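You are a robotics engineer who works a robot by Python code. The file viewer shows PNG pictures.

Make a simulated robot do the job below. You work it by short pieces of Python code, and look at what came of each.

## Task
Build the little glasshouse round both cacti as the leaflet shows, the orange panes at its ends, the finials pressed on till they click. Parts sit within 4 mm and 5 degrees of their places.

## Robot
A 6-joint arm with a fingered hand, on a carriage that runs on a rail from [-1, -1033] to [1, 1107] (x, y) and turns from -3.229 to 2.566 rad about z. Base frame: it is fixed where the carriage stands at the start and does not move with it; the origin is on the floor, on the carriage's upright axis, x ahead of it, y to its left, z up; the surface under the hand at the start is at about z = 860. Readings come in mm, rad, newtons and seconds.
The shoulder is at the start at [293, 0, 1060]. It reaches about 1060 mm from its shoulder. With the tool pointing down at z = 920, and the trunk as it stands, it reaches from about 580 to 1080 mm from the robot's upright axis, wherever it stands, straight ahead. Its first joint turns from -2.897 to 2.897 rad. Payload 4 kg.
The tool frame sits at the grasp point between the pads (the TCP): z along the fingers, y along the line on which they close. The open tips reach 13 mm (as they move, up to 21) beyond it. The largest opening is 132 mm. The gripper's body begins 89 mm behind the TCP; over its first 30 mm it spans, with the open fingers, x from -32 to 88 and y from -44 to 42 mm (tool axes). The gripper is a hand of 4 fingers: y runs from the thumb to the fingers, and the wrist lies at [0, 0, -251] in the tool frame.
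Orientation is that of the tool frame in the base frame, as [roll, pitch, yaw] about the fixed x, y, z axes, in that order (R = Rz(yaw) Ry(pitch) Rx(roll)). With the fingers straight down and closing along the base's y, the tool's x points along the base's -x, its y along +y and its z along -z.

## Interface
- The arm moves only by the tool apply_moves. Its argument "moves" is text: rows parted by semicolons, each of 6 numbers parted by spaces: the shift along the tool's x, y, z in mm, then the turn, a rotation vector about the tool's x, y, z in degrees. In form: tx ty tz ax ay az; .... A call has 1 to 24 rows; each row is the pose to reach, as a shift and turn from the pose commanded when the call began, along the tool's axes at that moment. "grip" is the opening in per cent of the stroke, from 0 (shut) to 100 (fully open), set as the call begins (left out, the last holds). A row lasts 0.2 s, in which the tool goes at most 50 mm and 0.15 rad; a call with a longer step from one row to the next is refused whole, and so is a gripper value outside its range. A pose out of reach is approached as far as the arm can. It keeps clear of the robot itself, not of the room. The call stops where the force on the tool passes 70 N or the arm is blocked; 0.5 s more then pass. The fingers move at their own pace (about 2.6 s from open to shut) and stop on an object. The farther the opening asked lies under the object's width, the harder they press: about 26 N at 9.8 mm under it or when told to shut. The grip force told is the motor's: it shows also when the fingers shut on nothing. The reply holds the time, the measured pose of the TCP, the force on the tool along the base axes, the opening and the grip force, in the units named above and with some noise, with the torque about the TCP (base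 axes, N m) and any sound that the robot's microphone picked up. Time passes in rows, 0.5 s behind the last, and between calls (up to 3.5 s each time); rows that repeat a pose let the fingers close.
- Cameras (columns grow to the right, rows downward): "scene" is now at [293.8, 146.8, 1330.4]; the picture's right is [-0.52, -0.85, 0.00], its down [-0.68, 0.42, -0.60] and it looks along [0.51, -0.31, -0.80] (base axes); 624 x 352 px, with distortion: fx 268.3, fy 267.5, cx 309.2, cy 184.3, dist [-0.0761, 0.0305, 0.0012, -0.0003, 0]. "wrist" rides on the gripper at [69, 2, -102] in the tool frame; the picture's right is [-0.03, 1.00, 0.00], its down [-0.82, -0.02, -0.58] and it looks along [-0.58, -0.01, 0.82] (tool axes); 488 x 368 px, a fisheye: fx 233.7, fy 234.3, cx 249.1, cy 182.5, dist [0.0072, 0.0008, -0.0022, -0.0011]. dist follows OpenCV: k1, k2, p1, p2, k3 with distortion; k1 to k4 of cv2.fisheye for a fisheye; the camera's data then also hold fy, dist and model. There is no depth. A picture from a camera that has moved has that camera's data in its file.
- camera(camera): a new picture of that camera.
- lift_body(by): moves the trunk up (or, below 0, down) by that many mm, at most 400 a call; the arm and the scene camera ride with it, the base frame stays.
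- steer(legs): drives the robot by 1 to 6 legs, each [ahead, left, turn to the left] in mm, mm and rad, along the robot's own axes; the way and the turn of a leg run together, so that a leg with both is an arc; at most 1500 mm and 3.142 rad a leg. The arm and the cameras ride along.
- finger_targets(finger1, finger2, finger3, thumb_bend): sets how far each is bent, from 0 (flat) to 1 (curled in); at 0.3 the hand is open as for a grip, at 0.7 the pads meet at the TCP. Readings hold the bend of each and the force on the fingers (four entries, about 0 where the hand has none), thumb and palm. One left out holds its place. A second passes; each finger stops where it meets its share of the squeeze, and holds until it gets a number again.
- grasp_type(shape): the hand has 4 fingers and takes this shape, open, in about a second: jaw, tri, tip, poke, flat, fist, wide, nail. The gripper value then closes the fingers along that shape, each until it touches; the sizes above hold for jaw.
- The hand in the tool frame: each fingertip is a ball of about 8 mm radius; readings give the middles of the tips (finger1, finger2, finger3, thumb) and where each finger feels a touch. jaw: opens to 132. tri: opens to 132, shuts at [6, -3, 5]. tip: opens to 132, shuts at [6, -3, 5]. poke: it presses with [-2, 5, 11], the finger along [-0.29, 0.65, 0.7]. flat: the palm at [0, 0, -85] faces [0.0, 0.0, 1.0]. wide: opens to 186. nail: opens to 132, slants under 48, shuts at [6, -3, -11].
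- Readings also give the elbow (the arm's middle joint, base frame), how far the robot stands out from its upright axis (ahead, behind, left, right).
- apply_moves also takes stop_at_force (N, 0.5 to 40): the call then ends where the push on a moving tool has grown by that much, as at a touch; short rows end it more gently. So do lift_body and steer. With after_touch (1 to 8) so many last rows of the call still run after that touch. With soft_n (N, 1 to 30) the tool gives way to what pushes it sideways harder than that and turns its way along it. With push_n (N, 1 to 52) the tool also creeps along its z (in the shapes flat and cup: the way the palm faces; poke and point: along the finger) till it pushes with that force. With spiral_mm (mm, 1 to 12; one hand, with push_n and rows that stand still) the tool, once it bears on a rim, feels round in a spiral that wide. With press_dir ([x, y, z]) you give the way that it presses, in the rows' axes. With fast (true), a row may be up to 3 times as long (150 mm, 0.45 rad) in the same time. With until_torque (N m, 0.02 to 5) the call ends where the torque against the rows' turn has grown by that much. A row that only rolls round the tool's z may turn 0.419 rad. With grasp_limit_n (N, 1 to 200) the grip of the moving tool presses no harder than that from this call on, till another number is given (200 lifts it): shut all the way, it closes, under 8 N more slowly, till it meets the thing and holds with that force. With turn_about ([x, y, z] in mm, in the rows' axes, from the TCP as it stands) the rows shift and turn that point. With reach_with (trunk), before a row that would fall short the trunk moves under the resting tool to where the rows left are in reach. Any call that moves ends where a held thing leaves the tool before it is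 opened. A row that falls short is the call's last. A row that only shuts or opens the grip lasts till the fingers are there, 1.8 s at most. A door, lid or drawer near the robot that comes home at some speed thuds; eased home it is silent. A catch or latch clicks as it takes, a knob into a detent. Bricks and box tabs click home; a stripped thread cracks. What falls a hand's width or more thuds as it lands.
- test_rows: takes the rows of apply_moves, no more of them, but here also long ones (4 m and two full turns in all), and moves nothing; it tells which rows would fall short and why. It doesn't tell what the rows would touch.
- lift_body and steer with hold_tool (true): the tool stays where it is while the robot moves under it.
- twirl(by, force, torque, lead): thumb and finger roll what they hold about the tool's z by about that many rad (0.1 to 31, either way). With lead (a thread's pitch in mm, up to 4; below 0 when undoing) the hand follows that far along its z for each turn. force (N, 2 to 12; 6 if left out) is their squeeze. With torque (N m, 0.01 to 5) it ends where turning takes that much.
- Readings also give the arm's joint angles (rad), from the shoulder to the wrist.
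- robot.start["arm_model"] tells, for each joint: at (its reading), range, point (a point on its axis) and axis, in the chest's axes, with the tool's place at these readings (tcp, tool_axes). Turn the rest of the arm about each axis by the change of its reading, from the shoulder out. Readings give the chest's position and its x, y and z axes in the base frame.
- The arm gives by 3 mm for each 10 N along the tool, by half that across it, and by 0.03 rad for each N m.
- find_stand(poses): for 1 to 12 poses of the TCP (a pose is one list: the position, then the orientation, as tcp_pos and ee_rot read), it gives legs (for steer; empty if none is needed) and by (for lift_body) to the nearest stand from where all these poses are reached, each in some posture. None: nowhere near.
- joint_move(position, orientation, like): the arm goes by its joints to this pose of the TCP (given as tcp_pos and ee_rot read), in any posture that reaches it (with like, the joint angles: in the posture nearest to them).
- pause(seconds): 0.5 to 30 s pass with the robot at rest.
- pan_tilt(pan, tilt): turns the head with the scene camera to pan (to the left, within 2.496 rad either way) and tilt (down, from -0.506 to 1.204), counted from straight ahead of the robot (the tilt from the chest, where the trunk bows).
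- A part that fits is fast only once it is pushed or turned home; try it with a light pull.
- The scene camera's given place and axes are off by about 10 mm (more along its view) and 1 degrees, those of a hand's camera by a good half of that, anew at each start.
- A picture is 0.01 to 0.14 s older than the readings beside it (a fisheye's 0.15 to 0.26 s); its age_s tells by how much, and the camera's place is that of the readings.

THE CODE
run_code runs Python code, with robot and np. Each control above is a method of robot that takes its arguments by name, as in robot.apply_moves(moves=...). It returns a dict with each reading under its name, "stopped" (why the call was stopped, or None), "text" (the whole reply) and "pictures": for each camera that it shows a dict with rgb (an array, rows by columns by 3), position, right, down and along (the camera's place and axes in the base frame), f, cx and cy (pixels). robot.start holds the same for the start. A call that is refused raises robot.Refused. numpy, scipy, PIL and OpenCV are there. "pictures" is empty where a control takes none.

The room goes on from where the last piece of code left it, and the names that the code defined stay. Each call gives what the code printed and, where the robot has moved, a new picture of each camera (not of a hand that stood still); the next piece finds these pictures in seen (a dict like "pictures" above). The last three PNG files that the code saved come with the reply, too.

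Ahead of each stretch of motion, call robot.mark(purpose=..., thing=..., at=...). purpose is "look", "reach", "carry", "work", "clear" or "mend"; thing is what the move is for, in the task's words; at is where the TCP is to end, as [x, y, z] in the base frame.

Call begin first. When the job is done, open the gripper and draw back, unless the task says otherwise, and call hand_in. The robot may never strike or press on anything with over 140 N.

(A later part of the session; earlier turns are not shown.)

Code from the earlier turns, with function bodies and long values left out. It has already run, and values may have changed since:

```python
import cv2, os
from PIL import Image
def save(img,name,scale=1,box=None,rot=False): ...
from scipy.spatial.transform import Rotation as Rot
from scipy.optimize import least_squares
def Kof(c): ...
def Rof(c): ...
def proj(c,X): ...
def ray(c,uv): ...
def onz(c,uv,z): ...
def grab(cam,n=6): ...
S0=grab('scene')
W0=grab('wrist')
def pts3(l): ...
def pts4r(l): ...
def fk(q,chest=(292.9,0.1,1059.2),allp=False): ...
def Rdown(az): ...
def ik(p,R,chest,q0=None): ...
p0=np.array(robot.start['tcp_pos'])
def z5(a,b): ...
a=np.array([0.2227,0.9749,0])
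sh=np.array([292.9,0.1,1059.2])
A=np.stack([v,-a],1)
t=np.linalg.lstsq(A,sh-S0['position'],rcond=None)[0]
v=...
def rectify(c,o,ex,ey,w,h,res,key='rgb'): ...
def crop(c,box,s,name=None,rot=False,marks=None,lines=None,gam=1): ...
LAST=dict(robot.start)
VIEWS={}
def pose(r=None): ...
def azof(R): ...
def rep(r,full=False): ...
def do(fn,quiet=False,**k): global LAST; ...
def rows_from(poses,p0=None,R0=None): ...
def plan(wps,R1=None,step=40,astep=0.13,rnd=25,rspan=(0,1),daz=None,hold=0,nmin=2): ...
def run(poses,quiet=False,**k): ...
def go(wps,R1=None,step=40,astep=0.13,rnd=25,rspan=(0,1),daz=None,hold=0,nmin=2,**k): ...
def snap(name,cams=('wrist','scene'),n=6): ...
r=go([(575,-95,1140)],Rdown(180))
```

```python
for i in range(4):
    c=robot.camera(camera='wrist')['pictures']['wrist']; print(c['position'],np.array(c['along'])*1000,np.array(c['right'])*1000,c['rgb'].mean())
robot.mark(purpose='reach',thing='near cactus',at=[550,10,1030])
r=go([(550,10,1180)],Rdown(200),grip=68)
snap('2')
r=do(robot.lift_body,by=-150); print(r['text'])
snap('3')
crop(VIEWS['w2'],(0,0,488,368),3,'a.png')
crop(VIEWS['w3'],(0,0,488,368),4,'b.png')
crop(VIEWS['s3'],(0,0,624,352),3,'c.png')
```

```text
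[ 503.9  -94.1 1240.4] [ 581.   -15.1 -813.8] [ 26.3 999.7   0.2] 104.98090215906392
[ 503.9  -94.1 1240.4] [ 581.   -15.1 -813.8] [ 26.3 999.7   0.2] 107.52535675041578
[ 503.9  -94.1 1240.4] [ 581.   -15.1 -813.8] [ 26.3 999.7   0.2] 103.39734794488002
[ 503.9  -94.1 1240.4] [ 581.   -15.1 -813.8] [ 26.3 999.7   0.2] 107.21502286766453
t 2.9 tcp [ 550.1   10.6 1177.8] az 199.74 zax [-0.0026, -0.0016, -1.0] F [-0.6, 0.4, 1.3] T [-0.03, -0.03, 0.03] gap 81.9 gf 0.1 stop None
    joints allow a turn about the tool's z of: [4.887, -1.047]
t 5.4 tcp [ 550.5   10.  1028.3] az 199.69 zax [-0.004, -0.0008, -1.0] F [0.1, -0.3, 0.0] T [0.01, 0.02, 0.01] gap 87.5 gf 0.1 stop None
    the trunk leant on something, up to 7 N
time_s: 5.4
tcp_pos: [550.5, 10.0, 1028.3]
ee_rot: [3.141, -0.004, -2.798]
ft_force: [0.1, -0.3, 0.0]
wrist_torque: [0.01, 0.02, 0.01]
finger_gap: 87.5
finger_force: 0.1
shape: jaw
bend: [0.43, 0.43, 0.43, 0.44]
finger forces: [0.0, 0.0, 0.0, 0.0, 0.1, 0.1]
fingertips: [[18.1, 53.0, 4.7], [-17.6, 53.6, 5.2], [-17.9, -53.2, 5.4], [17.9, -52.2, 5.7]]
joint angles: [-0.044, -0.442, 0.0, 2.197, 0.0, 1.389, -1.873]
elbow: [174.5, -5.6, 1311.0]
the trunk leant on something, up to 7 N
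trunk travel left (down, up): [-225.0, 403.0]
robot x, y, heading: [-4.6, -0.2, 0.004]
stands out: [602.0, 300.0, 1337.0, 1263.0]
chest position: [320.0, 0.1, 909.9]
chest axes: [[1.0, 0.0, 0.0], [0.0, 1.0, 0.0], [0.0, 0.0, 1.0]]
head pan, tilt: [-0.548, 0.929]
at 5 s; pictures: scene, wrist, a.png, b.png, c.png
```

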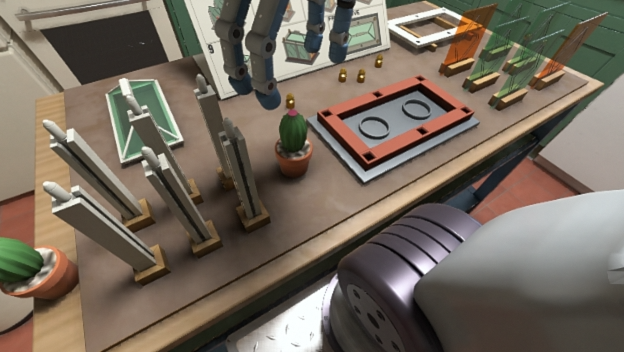

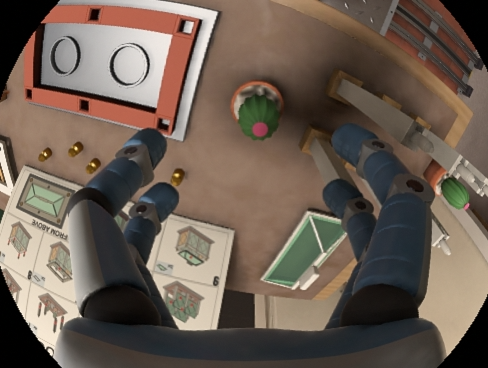

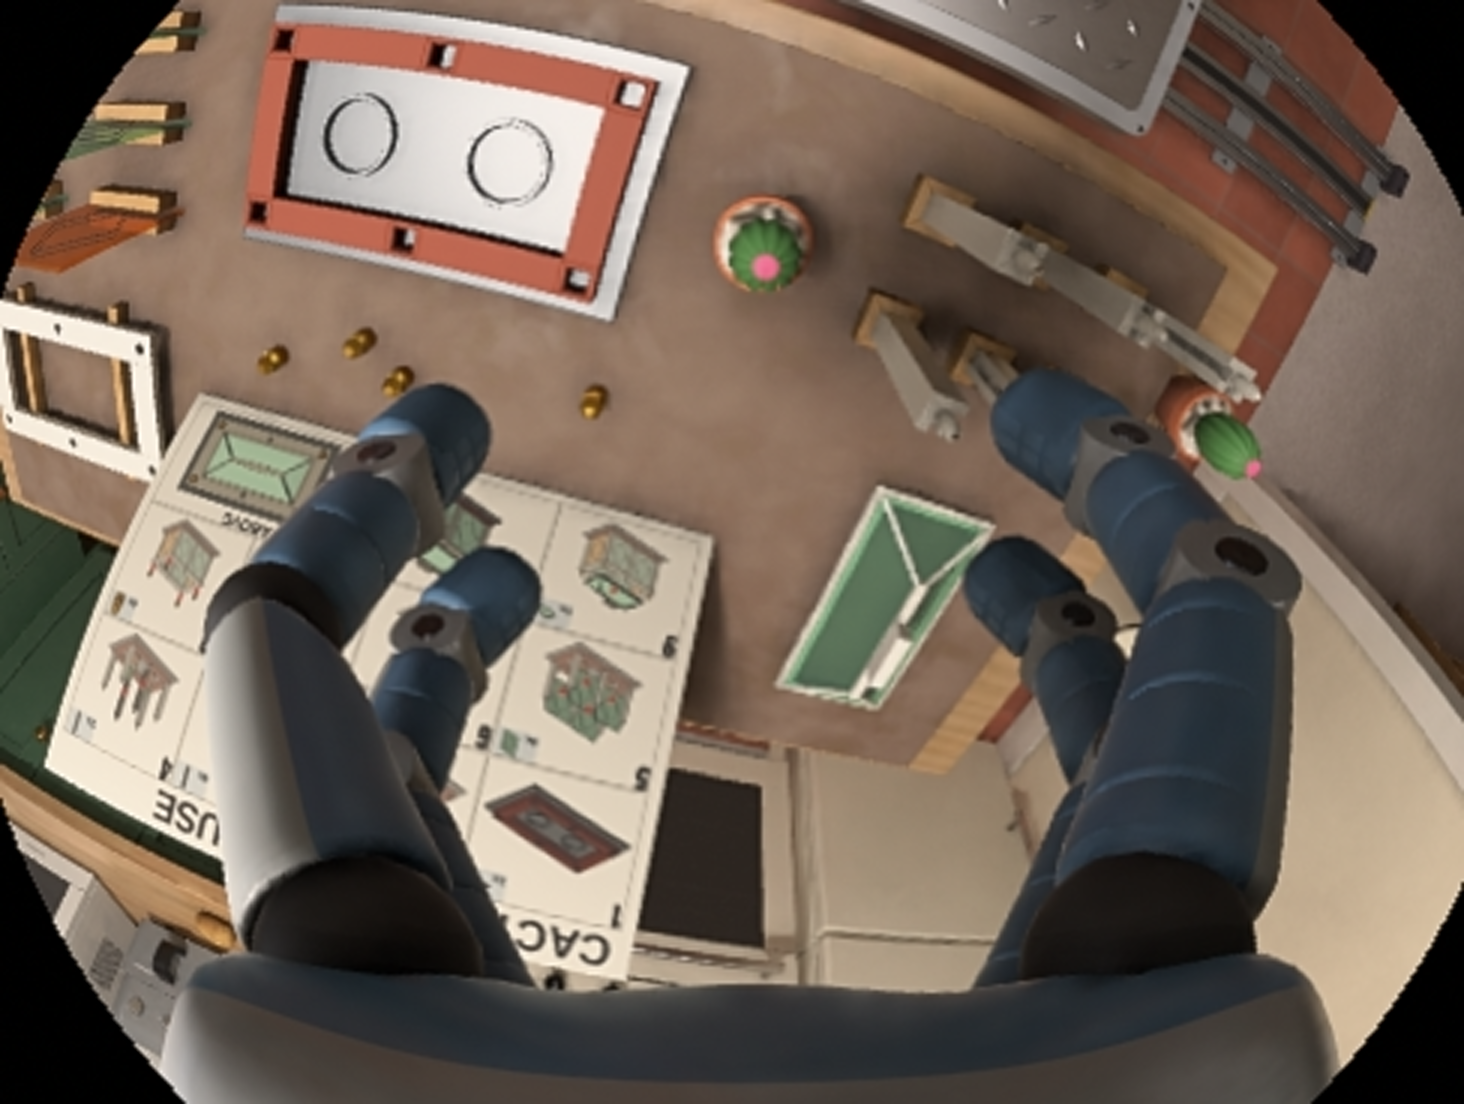

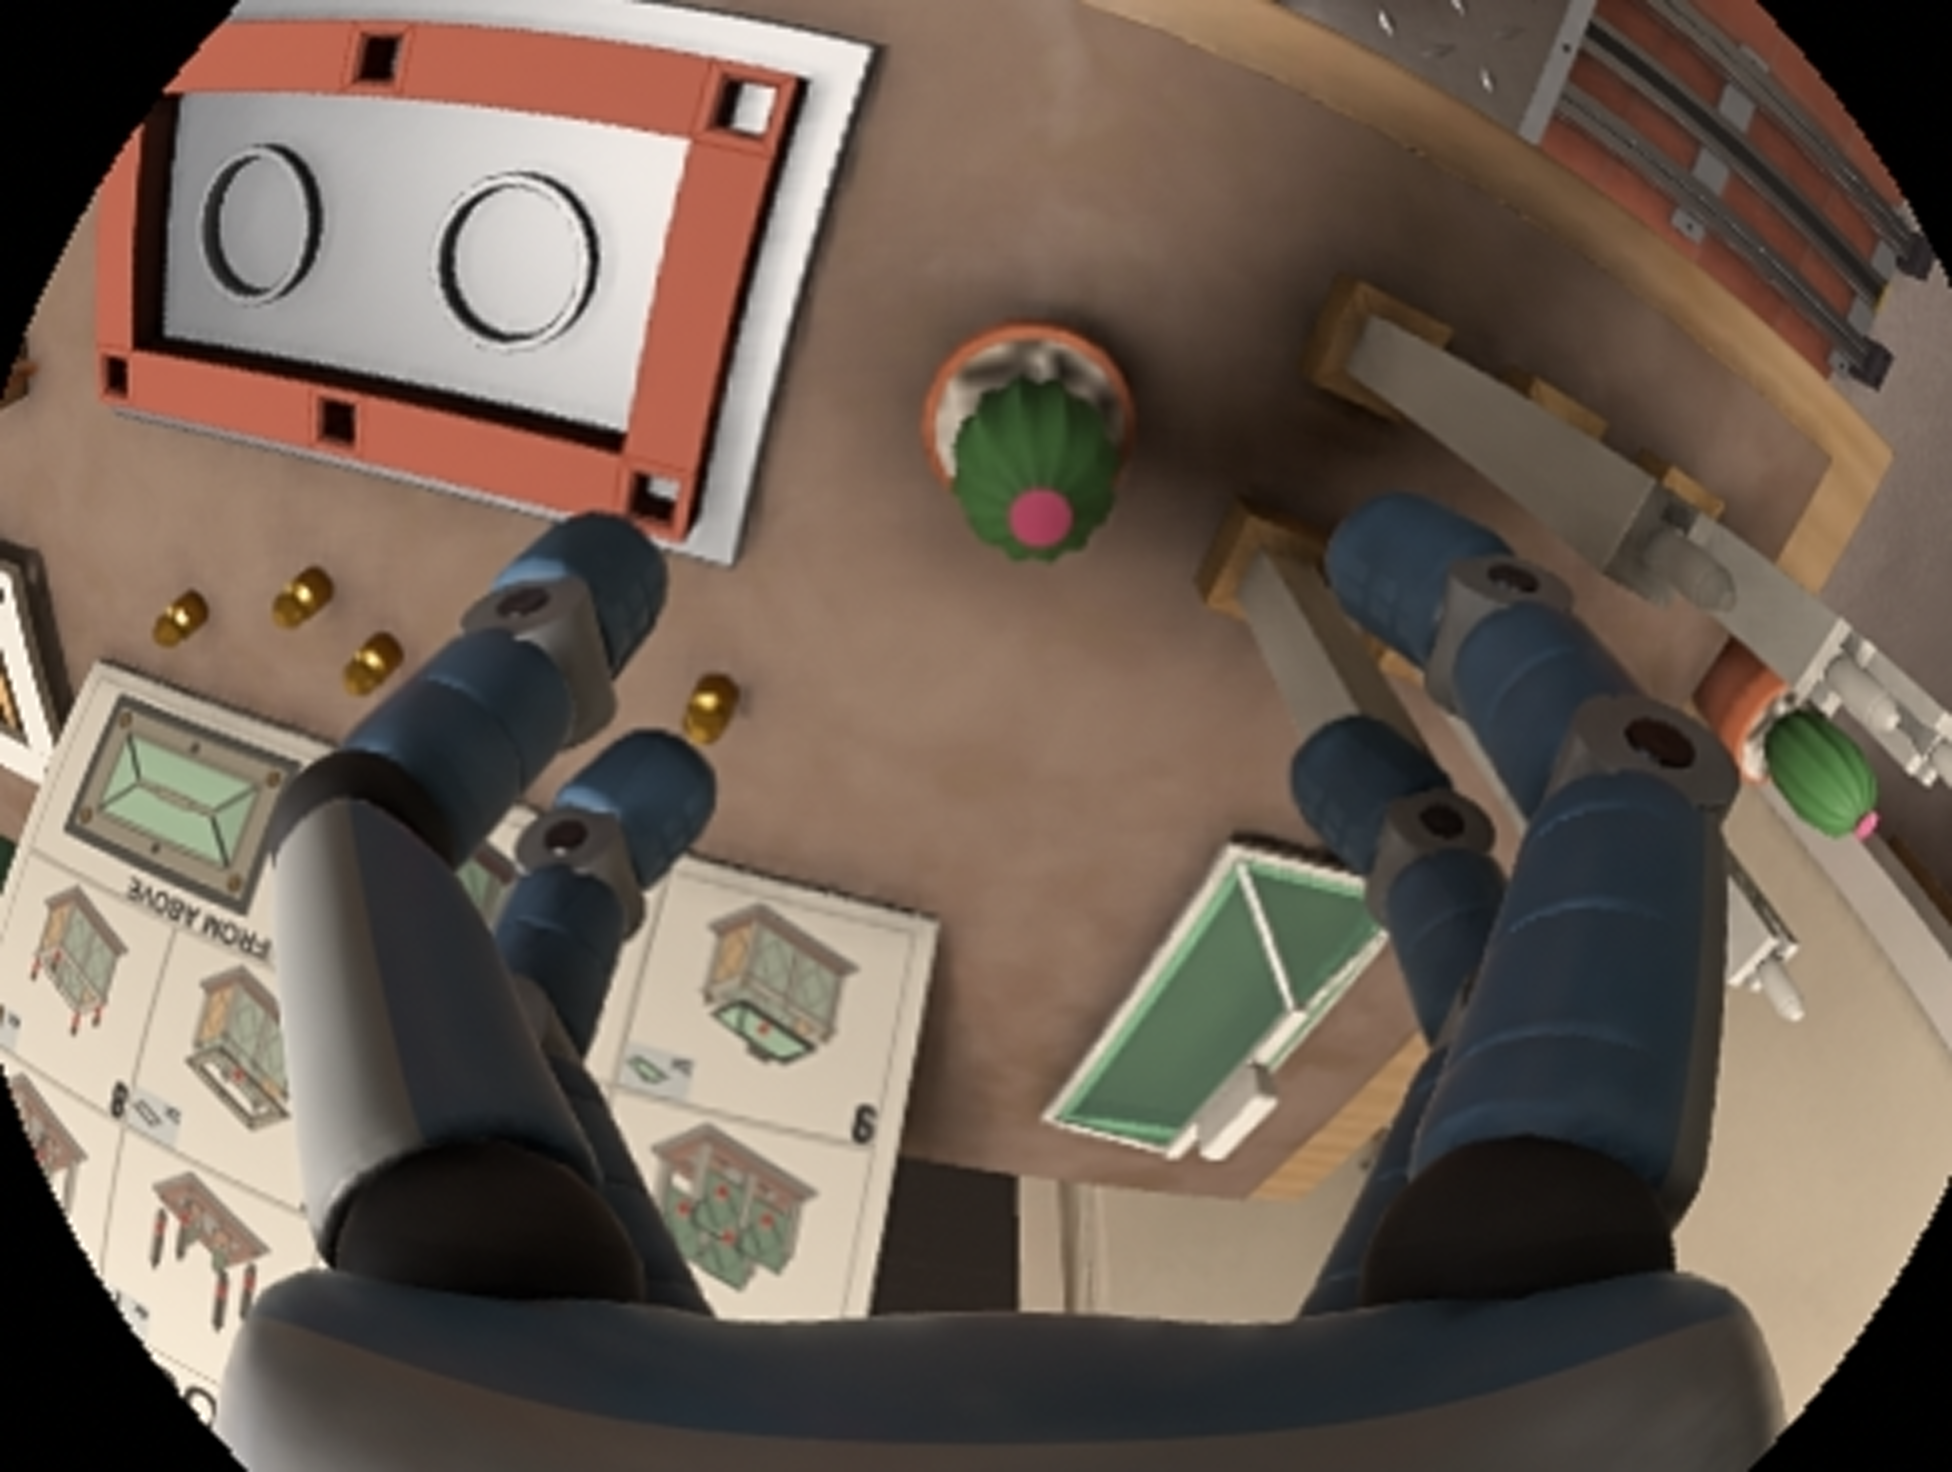

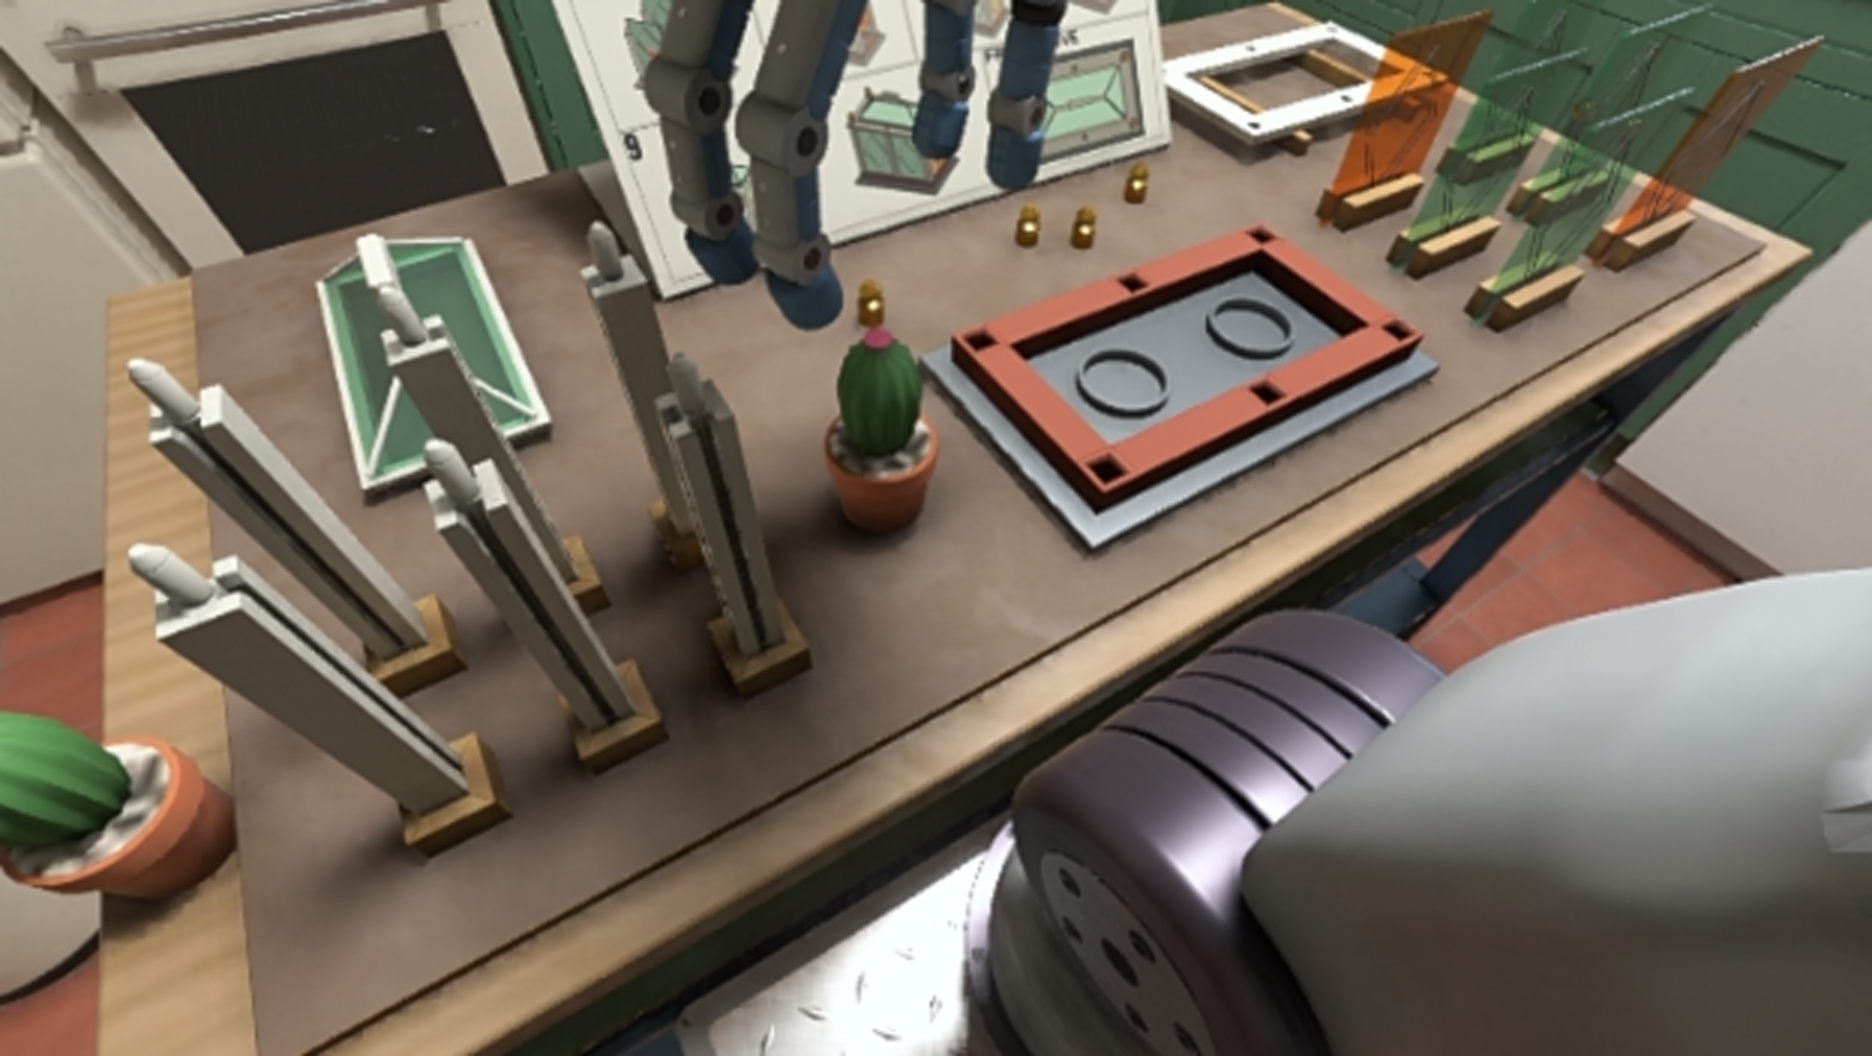

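```python
for k in ('w0','w1','w2','w3'):
    c=VIEWS[k]; p,R=pose(c['read']); print(k,p,R.T@(c['position']-p),np.round(R.T@c['along'],4).tolist(),np.round(R.T@c['right'],4).tolist(),
      'fk',fk(c['read']['joint angles'],np.array(c['read']['chest position']))[0])
c=LAST['pictures'].get('wrist'); print(c and c['position'],VIEWS['w3']['position'],seen['wrist']['position'])
for k in ('s0','s1','s2','s3'): print(k,VIEWS[k]['position'],np.round(VIEWS[k]['along'],4).tolist())
OBS=[]
def ob(view,s,d,rot=False,box=(0,0)):
    for n,(a,b) in d.items():
        u=(a+.5)/s-.5+box[0]; v=(b+.5)/s-.5+box[1]
        if rot: u,v=487-u,367-v
        OBS.append((view,n,u,v))
ob('w1',4,dict(pNL=(1113,31),pFL=(1108,425),pFR=(497,460),pNR=(439,115),rNL=(1083,61),rFL=(1080,405),rFR=(497,447),rNR=(446,139),lL=(1309,690),c1=(1373,281),roNL=(1661,563),matNL=(1836,141),hNM=(242,680),hNR=(136,687),hFR=(205,822)))
ob('w2',3,dict(pNL=(691,66),pFL=(612,320),pFR=(244,236),pNR=(277,6),rNL=(659,81),rFL=(593,300),rFR=(246,223),rNR=(273,21),lL=(712,537),lR=(201,395),c1=(766,266),c2=(1253,468),roNR=(880,487),roNL=(995,524),roFR=(777,686),roFL=(877,710),tNL=(1277,267),matNL=(1226,267),hNL=(140,349),hNM=(58,329),hFL=(151,470),hFM=(73,442),plate=(1140,128)))
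ob('w3',4,dict(pNL=(876,44),pFL=(735,565),rNL=(802,76),rFL=(675,537),rFR=(101,398),lL=(937,917),lR=(101,662),c1=(1041,517),c2=(1868,825),roNR=(1232,843),roFR=(1043,1118),tNL=(1892,452),matNL=(1828,460)))
ob('w0',4,dict(pFL=(816,1448),pFR=(1528,1360),lL=(562,1087),lR=(1562,1040),roNR=(345,1245),roNL=(184,1196),hNL=(1682,1085),hNM=(1822,1040),hNR=(1924,1003),hFM=(1757,848),hFR=(1861,834)),rot=True)
ob('s1',3,dict(pFL=(897,495),pNL=(1020,657),pNR=(1306,494),rFL=(922,482),rNL=(1029,615),rNR=(1292,473),rFR=(1174,374),lL=(696,437),lR=(1111,284),c1=(861,523),c2=(259,822),roNR=(612,551),roNL=(478,610),roFR=(538,387),roFL=(420,426),matNL=(456,1036),hNL=(1181,270),hNM=(1262,240),hFM=(1186,188),hFL=(1111,214),plate=(685,1023),tNR=(1632,379),matNR=(1592,378),tFL=(254,435)))
ob('s3',3,dict(pFL=(921,355),pNL=(1091,546),pNR=(1438,367),rFL=(951,336),rNL=(1103,493),rNR=(1422,338),rFR=(1260,226),lL=(664,297),lR=(1168,143),c1=(877,338),roNR=(549,425),roNL=(365,490),roFR=(470,238),roFL=(318,283),hNL=(1254,125),hNM=(1346,99),hFM=(1250,48),hFR=(1332,30),tNR=(1811,251),matNR=(1763,245),tFL=(107,299)))
CAL={'w':np.zeros(6),'s':np.zeros(6)}
def cam(c,cal=None,extra=None):
    if isinstance(c,str): c=VIEWS[c]
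    x=(cal or CAL)['w' if c['model']=='fisheye' else 's']
    if extra is not None: x=x+extra
    R=Rof(c); R2=R@Rot.from_rotvec(x[3:]/1000).as_matrix(); d=dict(c)
    d['position']=c['position']+R@x[:3]; d['right'],d['down'],d['along']=R2.T; return d
def tri(lst):
    A=np.zeros((3,3)); b=np.zeros(3)
    for c,uv in lst:
        v=ray(c,[uv])[0]; M=np.eye(3)-np.outer(v,v); A+=M; b+=M@c['position']
    return np.linalg.solve(A,b)
def BA(obs,verbose=True):
    names=sorted({o[1] for o in obs}); views=sorted({o[0] for o in obs})
    X0=np.array([tri([(cam(o[0]),o[2:]) for o in obs if o[1]==n]) for n in names])
    def f(x):
        cal={'w':x[:6],'s':x[6:12]}; X=x[12:].reshape(-1,3); res=[]
        for v in views:
            oo=[o for o in obs if o[0]==v]
            res.append(((proj(cam(v,cal),X[[names.index(o[1]) for o in oo]])-np.array([o[2:] for o in oo]))/.4).ravel())
        return np.concatenate(res+[x[:3]/4,x[3:6]/8,x[6:9]/8,x[9:12]/15])
    s=least_squares(f,np.r_[CAL['w'],CAL['s'],X0.ravel()],loss='soft_l1')
    C=np.linalg.inv(s.jac.T@s.jac); sd=np.sqrt(np.diag(C))
    CAL['w']=s.x[:6].copy(); CAL['s']=s.x[6:12].copy(); X=dict(zip(names,s.x[12:].reshape(-1,3)))
    if verbose:
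        print('w',s.x[:6],sd[:6]); print('s',s.x[6:12],sd[6:12]); print('rms px',.4*np.sqrt(np.mean(s.fun[:-12]**2)))
        for i,n in enumerate(names): print(n,X[n],sd[12+3*i:15+3*i],[(o[0],round(float(np.linalg.norm(proj(cam(o[0]),X[n])[0]-o[2:])),1)) for o in obs if o[1]==n])
    return X
X=BA(OBS)
```

```text
w0 [ 741.8 -101.4 1119.2] [  68.6     0.   -101.87] [-0.5773, -0.016, 0.8165] [-0.0251, 0.9997, 0.0019] fk [ 741.36 -102.55 1118.57]
w1 [ 574.6  -95.9 1141.6] [ 70.4    1.9  -99.01] [-0.5785, -0.0159, 0.8155] [-0.0269, 0.9997, 0.0005] fk [ 573.49  -94.92 1140.04]
w2 [ 550.1   10.6 1177.8] [  68.95    2.27 -101.09] [-0.5769, -0.0139, 0.8167] [-0.027, 0.9997, -0.0021] fk [ 550.03   10.4  1178.18]
w3 [ 550.5   10.  1028.3] [  69.85    1.01 -102.72] [-0.5787, -0.0131, 0.8155] [-0.0238, 0.9997, -0.0009] fk [ 551.09   10.27 1029.47]
None [ 484.8  -12.5 1131.3] [ 484.8  -12.5 1131.3]
s0 [ 293.8  146.8 1330.4] [0.5112, -0.3118, -0.8009]
s1 [ 293.7  146.8 1330.5] [0.5113, -0.3118, -0.8008]
s2 [ 293.8  146.8 1330.4] [0.5112, -0.3118, -0.8009]
s3 [ 320.7  146.8 1181. ] [0.5112, -0.3118, -0.8009]
w [ 22.11   0.44   0.96   0.15 -14.23  -1.02] [1.52 2.55 3.29 1.9  2.19 2.73]
s [-8.83 18.53 -5.62 -6.9  31.1  -1.28] [1.79 2.94 3.32 2.43 2.18 2.93]
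rms px 0.6594232943761013
c1 [540.83  35.48 964.27] [1.51 1.54 4.11] [('w1', 0.3), ('w2', 0.3), ('w3', 0.1), ('s1', 0.3), ('s3', 0.2)]
c2 [539.13 358.27 953.6 ] [2.27 2.03 4.31] [('w2', 1.0), ('w3', 0.8), ('s1', 0.1)]
hFL [ 834.03 -425.5   873.09] [ 8.3  10.16  9.18] [('w2', 0.3), ('s1', 0.3)]
hFM [ 832.3  -533.91  878.34] [3.01 5.01 5.22] [('w2', 1.3), ('w0', 0.4), ('s1', 0.9), ('s3', 0.5)]
hFR [ 833.21 -656.95  875.8 ] [2.55 4.96 4.81] [('w1', 0.8), ('w0', 0.2), ('s3', 0.4)]
hNL [ 718.06 -416.22  877.18] [1.91 3.11 4.83] [('w2', 0.8), ('w0', 0.4), ('s1', 0.2), ('s3', 1.2)]
hNM [ 717.16 -533.53  876.22] [2.66 5.48 5.43] [('w1', 0.5), ('w2', 0.6), ('w0', 0.7), ('s1', 0.8), ('s3', 0.9)]
hNR [ 716.99 -660.    872.61] [2.29 6.52 5.71] [('w1', 0.4), ('w0', 0.4)]
lL [755.81  68.85 864.18] [2.27 1.89 4.25] [('w1', 1.6), ('w2', 0.5), ('w3', 0.4), ('w0', 2.6), ('s1', 0.4), ('s3', 0.2)]
lR [ 756.21 -363.65  860.09] [1.67 2.24 4.37] [('w2', 0.8), ('w3', 1.7), ('w0', 0.2), ('s1', 1.5), ('s3', 0.1)]
matNL [436.21 338.01 853.66] [2.   1.84 4.26] [('w1', 0.3), ('w2', 0.4), ('w3', 0.2), ('s1', 0.1)]
matNR [ 416.59 -659.43  864.95] [2.12 7.91 5.28] [('s1', 0.3), ('s3', 0.2)]
pFL [619.39 -35.56 869.16] [1.77 1.48 4.29] [('w1', 0.9), ('w2', 0.2), ('w3', 0.4), ('w0', 4.4), ('s1', 0.5), ('s3', 0.6)]
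pFR [ 619.18 -317.04  854.86] [1.34 2.26 5.04] [('w1', 0.9), ('w2', 0.6), ('w0', 0.1)]
pNL [459.27 -32.95 868.64] [1.27 1.33 4.26] [('w1', 0.1), ('w2', 0.9), ('w3', 0.8), ('s1', 0.5), ('s3', 0.1)]
pNR [ 455.69 -304.02  869.41] [1.36 2.42 4.9 ] [('w1', 0.7), ('w2', 1.1), ('s1', 0.7), ('s3', 0.6)]
plate [383.87 237.66 839.99] [1.78 1.68 4.73] [('w2', 0.1), ('s1', 0.1)]
rFL [604.09 -47.93 889.09] [1.7  1.59 4.25] [('w1', 0.3), ('w2', 0.8), ('w3', 3.2), ('s1', 0.2), ('s3', 0.8)]
rFR [ 602.09 -294.33  886.61] [1.67 2.21 4.47] [('w1', 0.2), ('w2', 1.0), ('w3', 2.4), ('s1', 0.6), ('s3', 0.2)]
rNL [472.65 -45.79 887.73] [1.24 1.32 4.31] [('w1', 0.2), ('w2', 1.4), ('w3', 0.2), ('s1', 0.7), ('s3', 0.6)]
rNR [ 468.21 -290.71  887.39] [1.16 1.9  4.5 ] [('w1', 0.2), ('w2', 0.1), ('s1', 1.1), ('s3', 0.4)]
roFL [882.83 254.95 868.77] [3.65 2.51 4.55] [('w2', 0.2), ('s1', 0.5), ('s3', 0.2)]
roFR [876.43 158.93 872.33] [3.09 2.3  4.33] [('w2', 0.2), ('w3', 0.2), ('s1', 1.2), ('s3', 0.1)]
roNL [679.78 258.7  866.92] [2.61 2.23 4.38] [('w1', 2.4), ('w2', 0.5), ('w0', 2.2), ('s1', 0.5), ('s3', 0.6)]
roNR [680.31 164.45 864.29] [1.91 1.91 4.14] [('w2', 0.7), ('w3', 1.3), ('w0', 0.8), ('s1', 0.9), ('s3', 0.1)]
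tFL [958.81 378.52 857.02] [7.32 3.42 5.53] [('s1', 0.3), ('s3', 0.2)]
tNL [411.36 387.62 844.83] [2.42 5.39 6.06] [('w2', 0.7), ('w3', 0.4)]
tNR [ 397.61 -713.51  853.69] [2.09 7.34 5.1 ] [('s1', 0.1), ('s3', 0.1)]
at 5 s; pictures: none, as the robot has not moved
```

```python
print([(k,v['age_s']) for k,v in VIEWS.items()])
c=grab('wrist'); print(c['position'],c['age_s'],c['r'])
def g(c): 
    a=cv2.cvtColor(c['f32'].astype(np.float32),cv2.COLOR_RGB2GRAY); return a/a.mean()
print(cv2.phaseCorrelate(g(c)[0:150,50:300].astype(np.float64),g(VIEWS['w3'])[0:150,50:300].astype(np.float64)))
print(os.listdir('pics')[:50])
CAL={'w':np.zeros(6),'s':np.zeros(6)}
for k in ('w0','w1','w2','w3'):
    print(k,{o[1]:onz(VIEWS[k],[o[2:]],z)[0][:2] for o in OBS if o[0]==k for n,z in (('pFL',865),('pFR',865),('pNL',865),('pNR',865),('lL',862),('lR',862),('roNR',868)) if o[1]==n})
def mk(c,box,s,name):
    im=crop(c,box,s)
    for o in OBS:
        if VIEWS[o[0]] is c:
            u=((np.array(o[2:])-box[:2]+.5)*s-.5); cv2.drawMarker(im,(int(round(u[0])),int(round(u[1]))),(255,0,255),cv2.MARKER_CROSS,11,1)
    Image.fromarray(im).save(name)
mk(VIEWS['w0'],(0,0,488,184),4,'a.png'); mk(VIEWS['w1'],(0,0,488,220),4,'b.png'); mk(VIEWS['w2'],(0,0,488,260),4,'c.png')
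```

```text
[('s0', 0.049), ('w0', 0.226), ('w1', 0.23), ('s1', 0.052), ('w2', 0.226), ('s2', 0.049), ('w3', 0.219), ('s3', 0.041)]
[ 484.8  -12.5 1131.3] 0.219 {'stopped': None, 'text': 'taken', 'taken': ''}
((-0.0019190650001235099, -0.0014454351921955322), 1.0007601475931043)
['001_scene.png', '061_scene.json', '083_wrist.png', '046_scene.json', '069_wrist.json', '053_wrist.png', '033_wrist.json', '074_scene.png', '063_scene.png', '040_wrist.png', '049_wrist.json', '050_wrist.json', '047_scene.json', '067_wrist.png', '000_scene.png', '071_wrist.json', '062_scene.png', '042_scene.png', '036_wrist.png', '057_wrist.json', '069_wrist.png', '044_scene.json', '076_scene.json', '037_wrist.json', '060_scene.png', '081_wrist.json', '033_wrist.png', '006_scene.png', '066_wrist.png', '078_scene.json', '084_wrist.json', '002_scene.png', '043_scene.json', '007_scene.png', '071_wrist.png', '010_wrist.png', '038_wrist.json', '059_scene.png', '041_scene.json', '072_scene.png', '060_scene.json', '009_wrist.png', '000_wrist.json', '047_scene.png', '062_scene.json', '048_wrist.json', '033_scene.png', '073_scene.json', '000_scene.json', '082_wrist.png']
w0 {'pFL': array([623.67, -52.8 ]), 'pFR': array([ 621.58, -326.99]), 'lL': array([758.78,  54.75]), 'lR': array([ 756.1 , -377.49]), 'roNR': array([677.92, 145.15])}
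w1 {'pNL': array([456.83, -50.35]), 'pFL': array([617.9 , -51.49]), 'pFR': array([ 614.33, -325.21]), 'pNR': array([ 454.58, -323.08]), 'lL': array([752.77,  55.09])}
w2 {'pNL': array([465.35, -49.09]), 'pFL': array([625.02, -51.31]), 'pFR': array([ 622.38, -323.08]), 'pNR': array([ 464.63, -321.53]), 'lL': array([761.26,  53.64]), 'lR': array([ 756.99, -370.25]), 'roNR': array([681.93, 149.89])}
w3 {'pNL': array([463.92, -52.7 ]), 'pFL': array([627.3, -53.5]), 'lL': array([761.91,  52.98]), 'lR': array([ 761.35, -375.96]), 'roNR': array([682.13, 148.6 ])}
at 5 s; pictures: a.png, b.png, c.png
```

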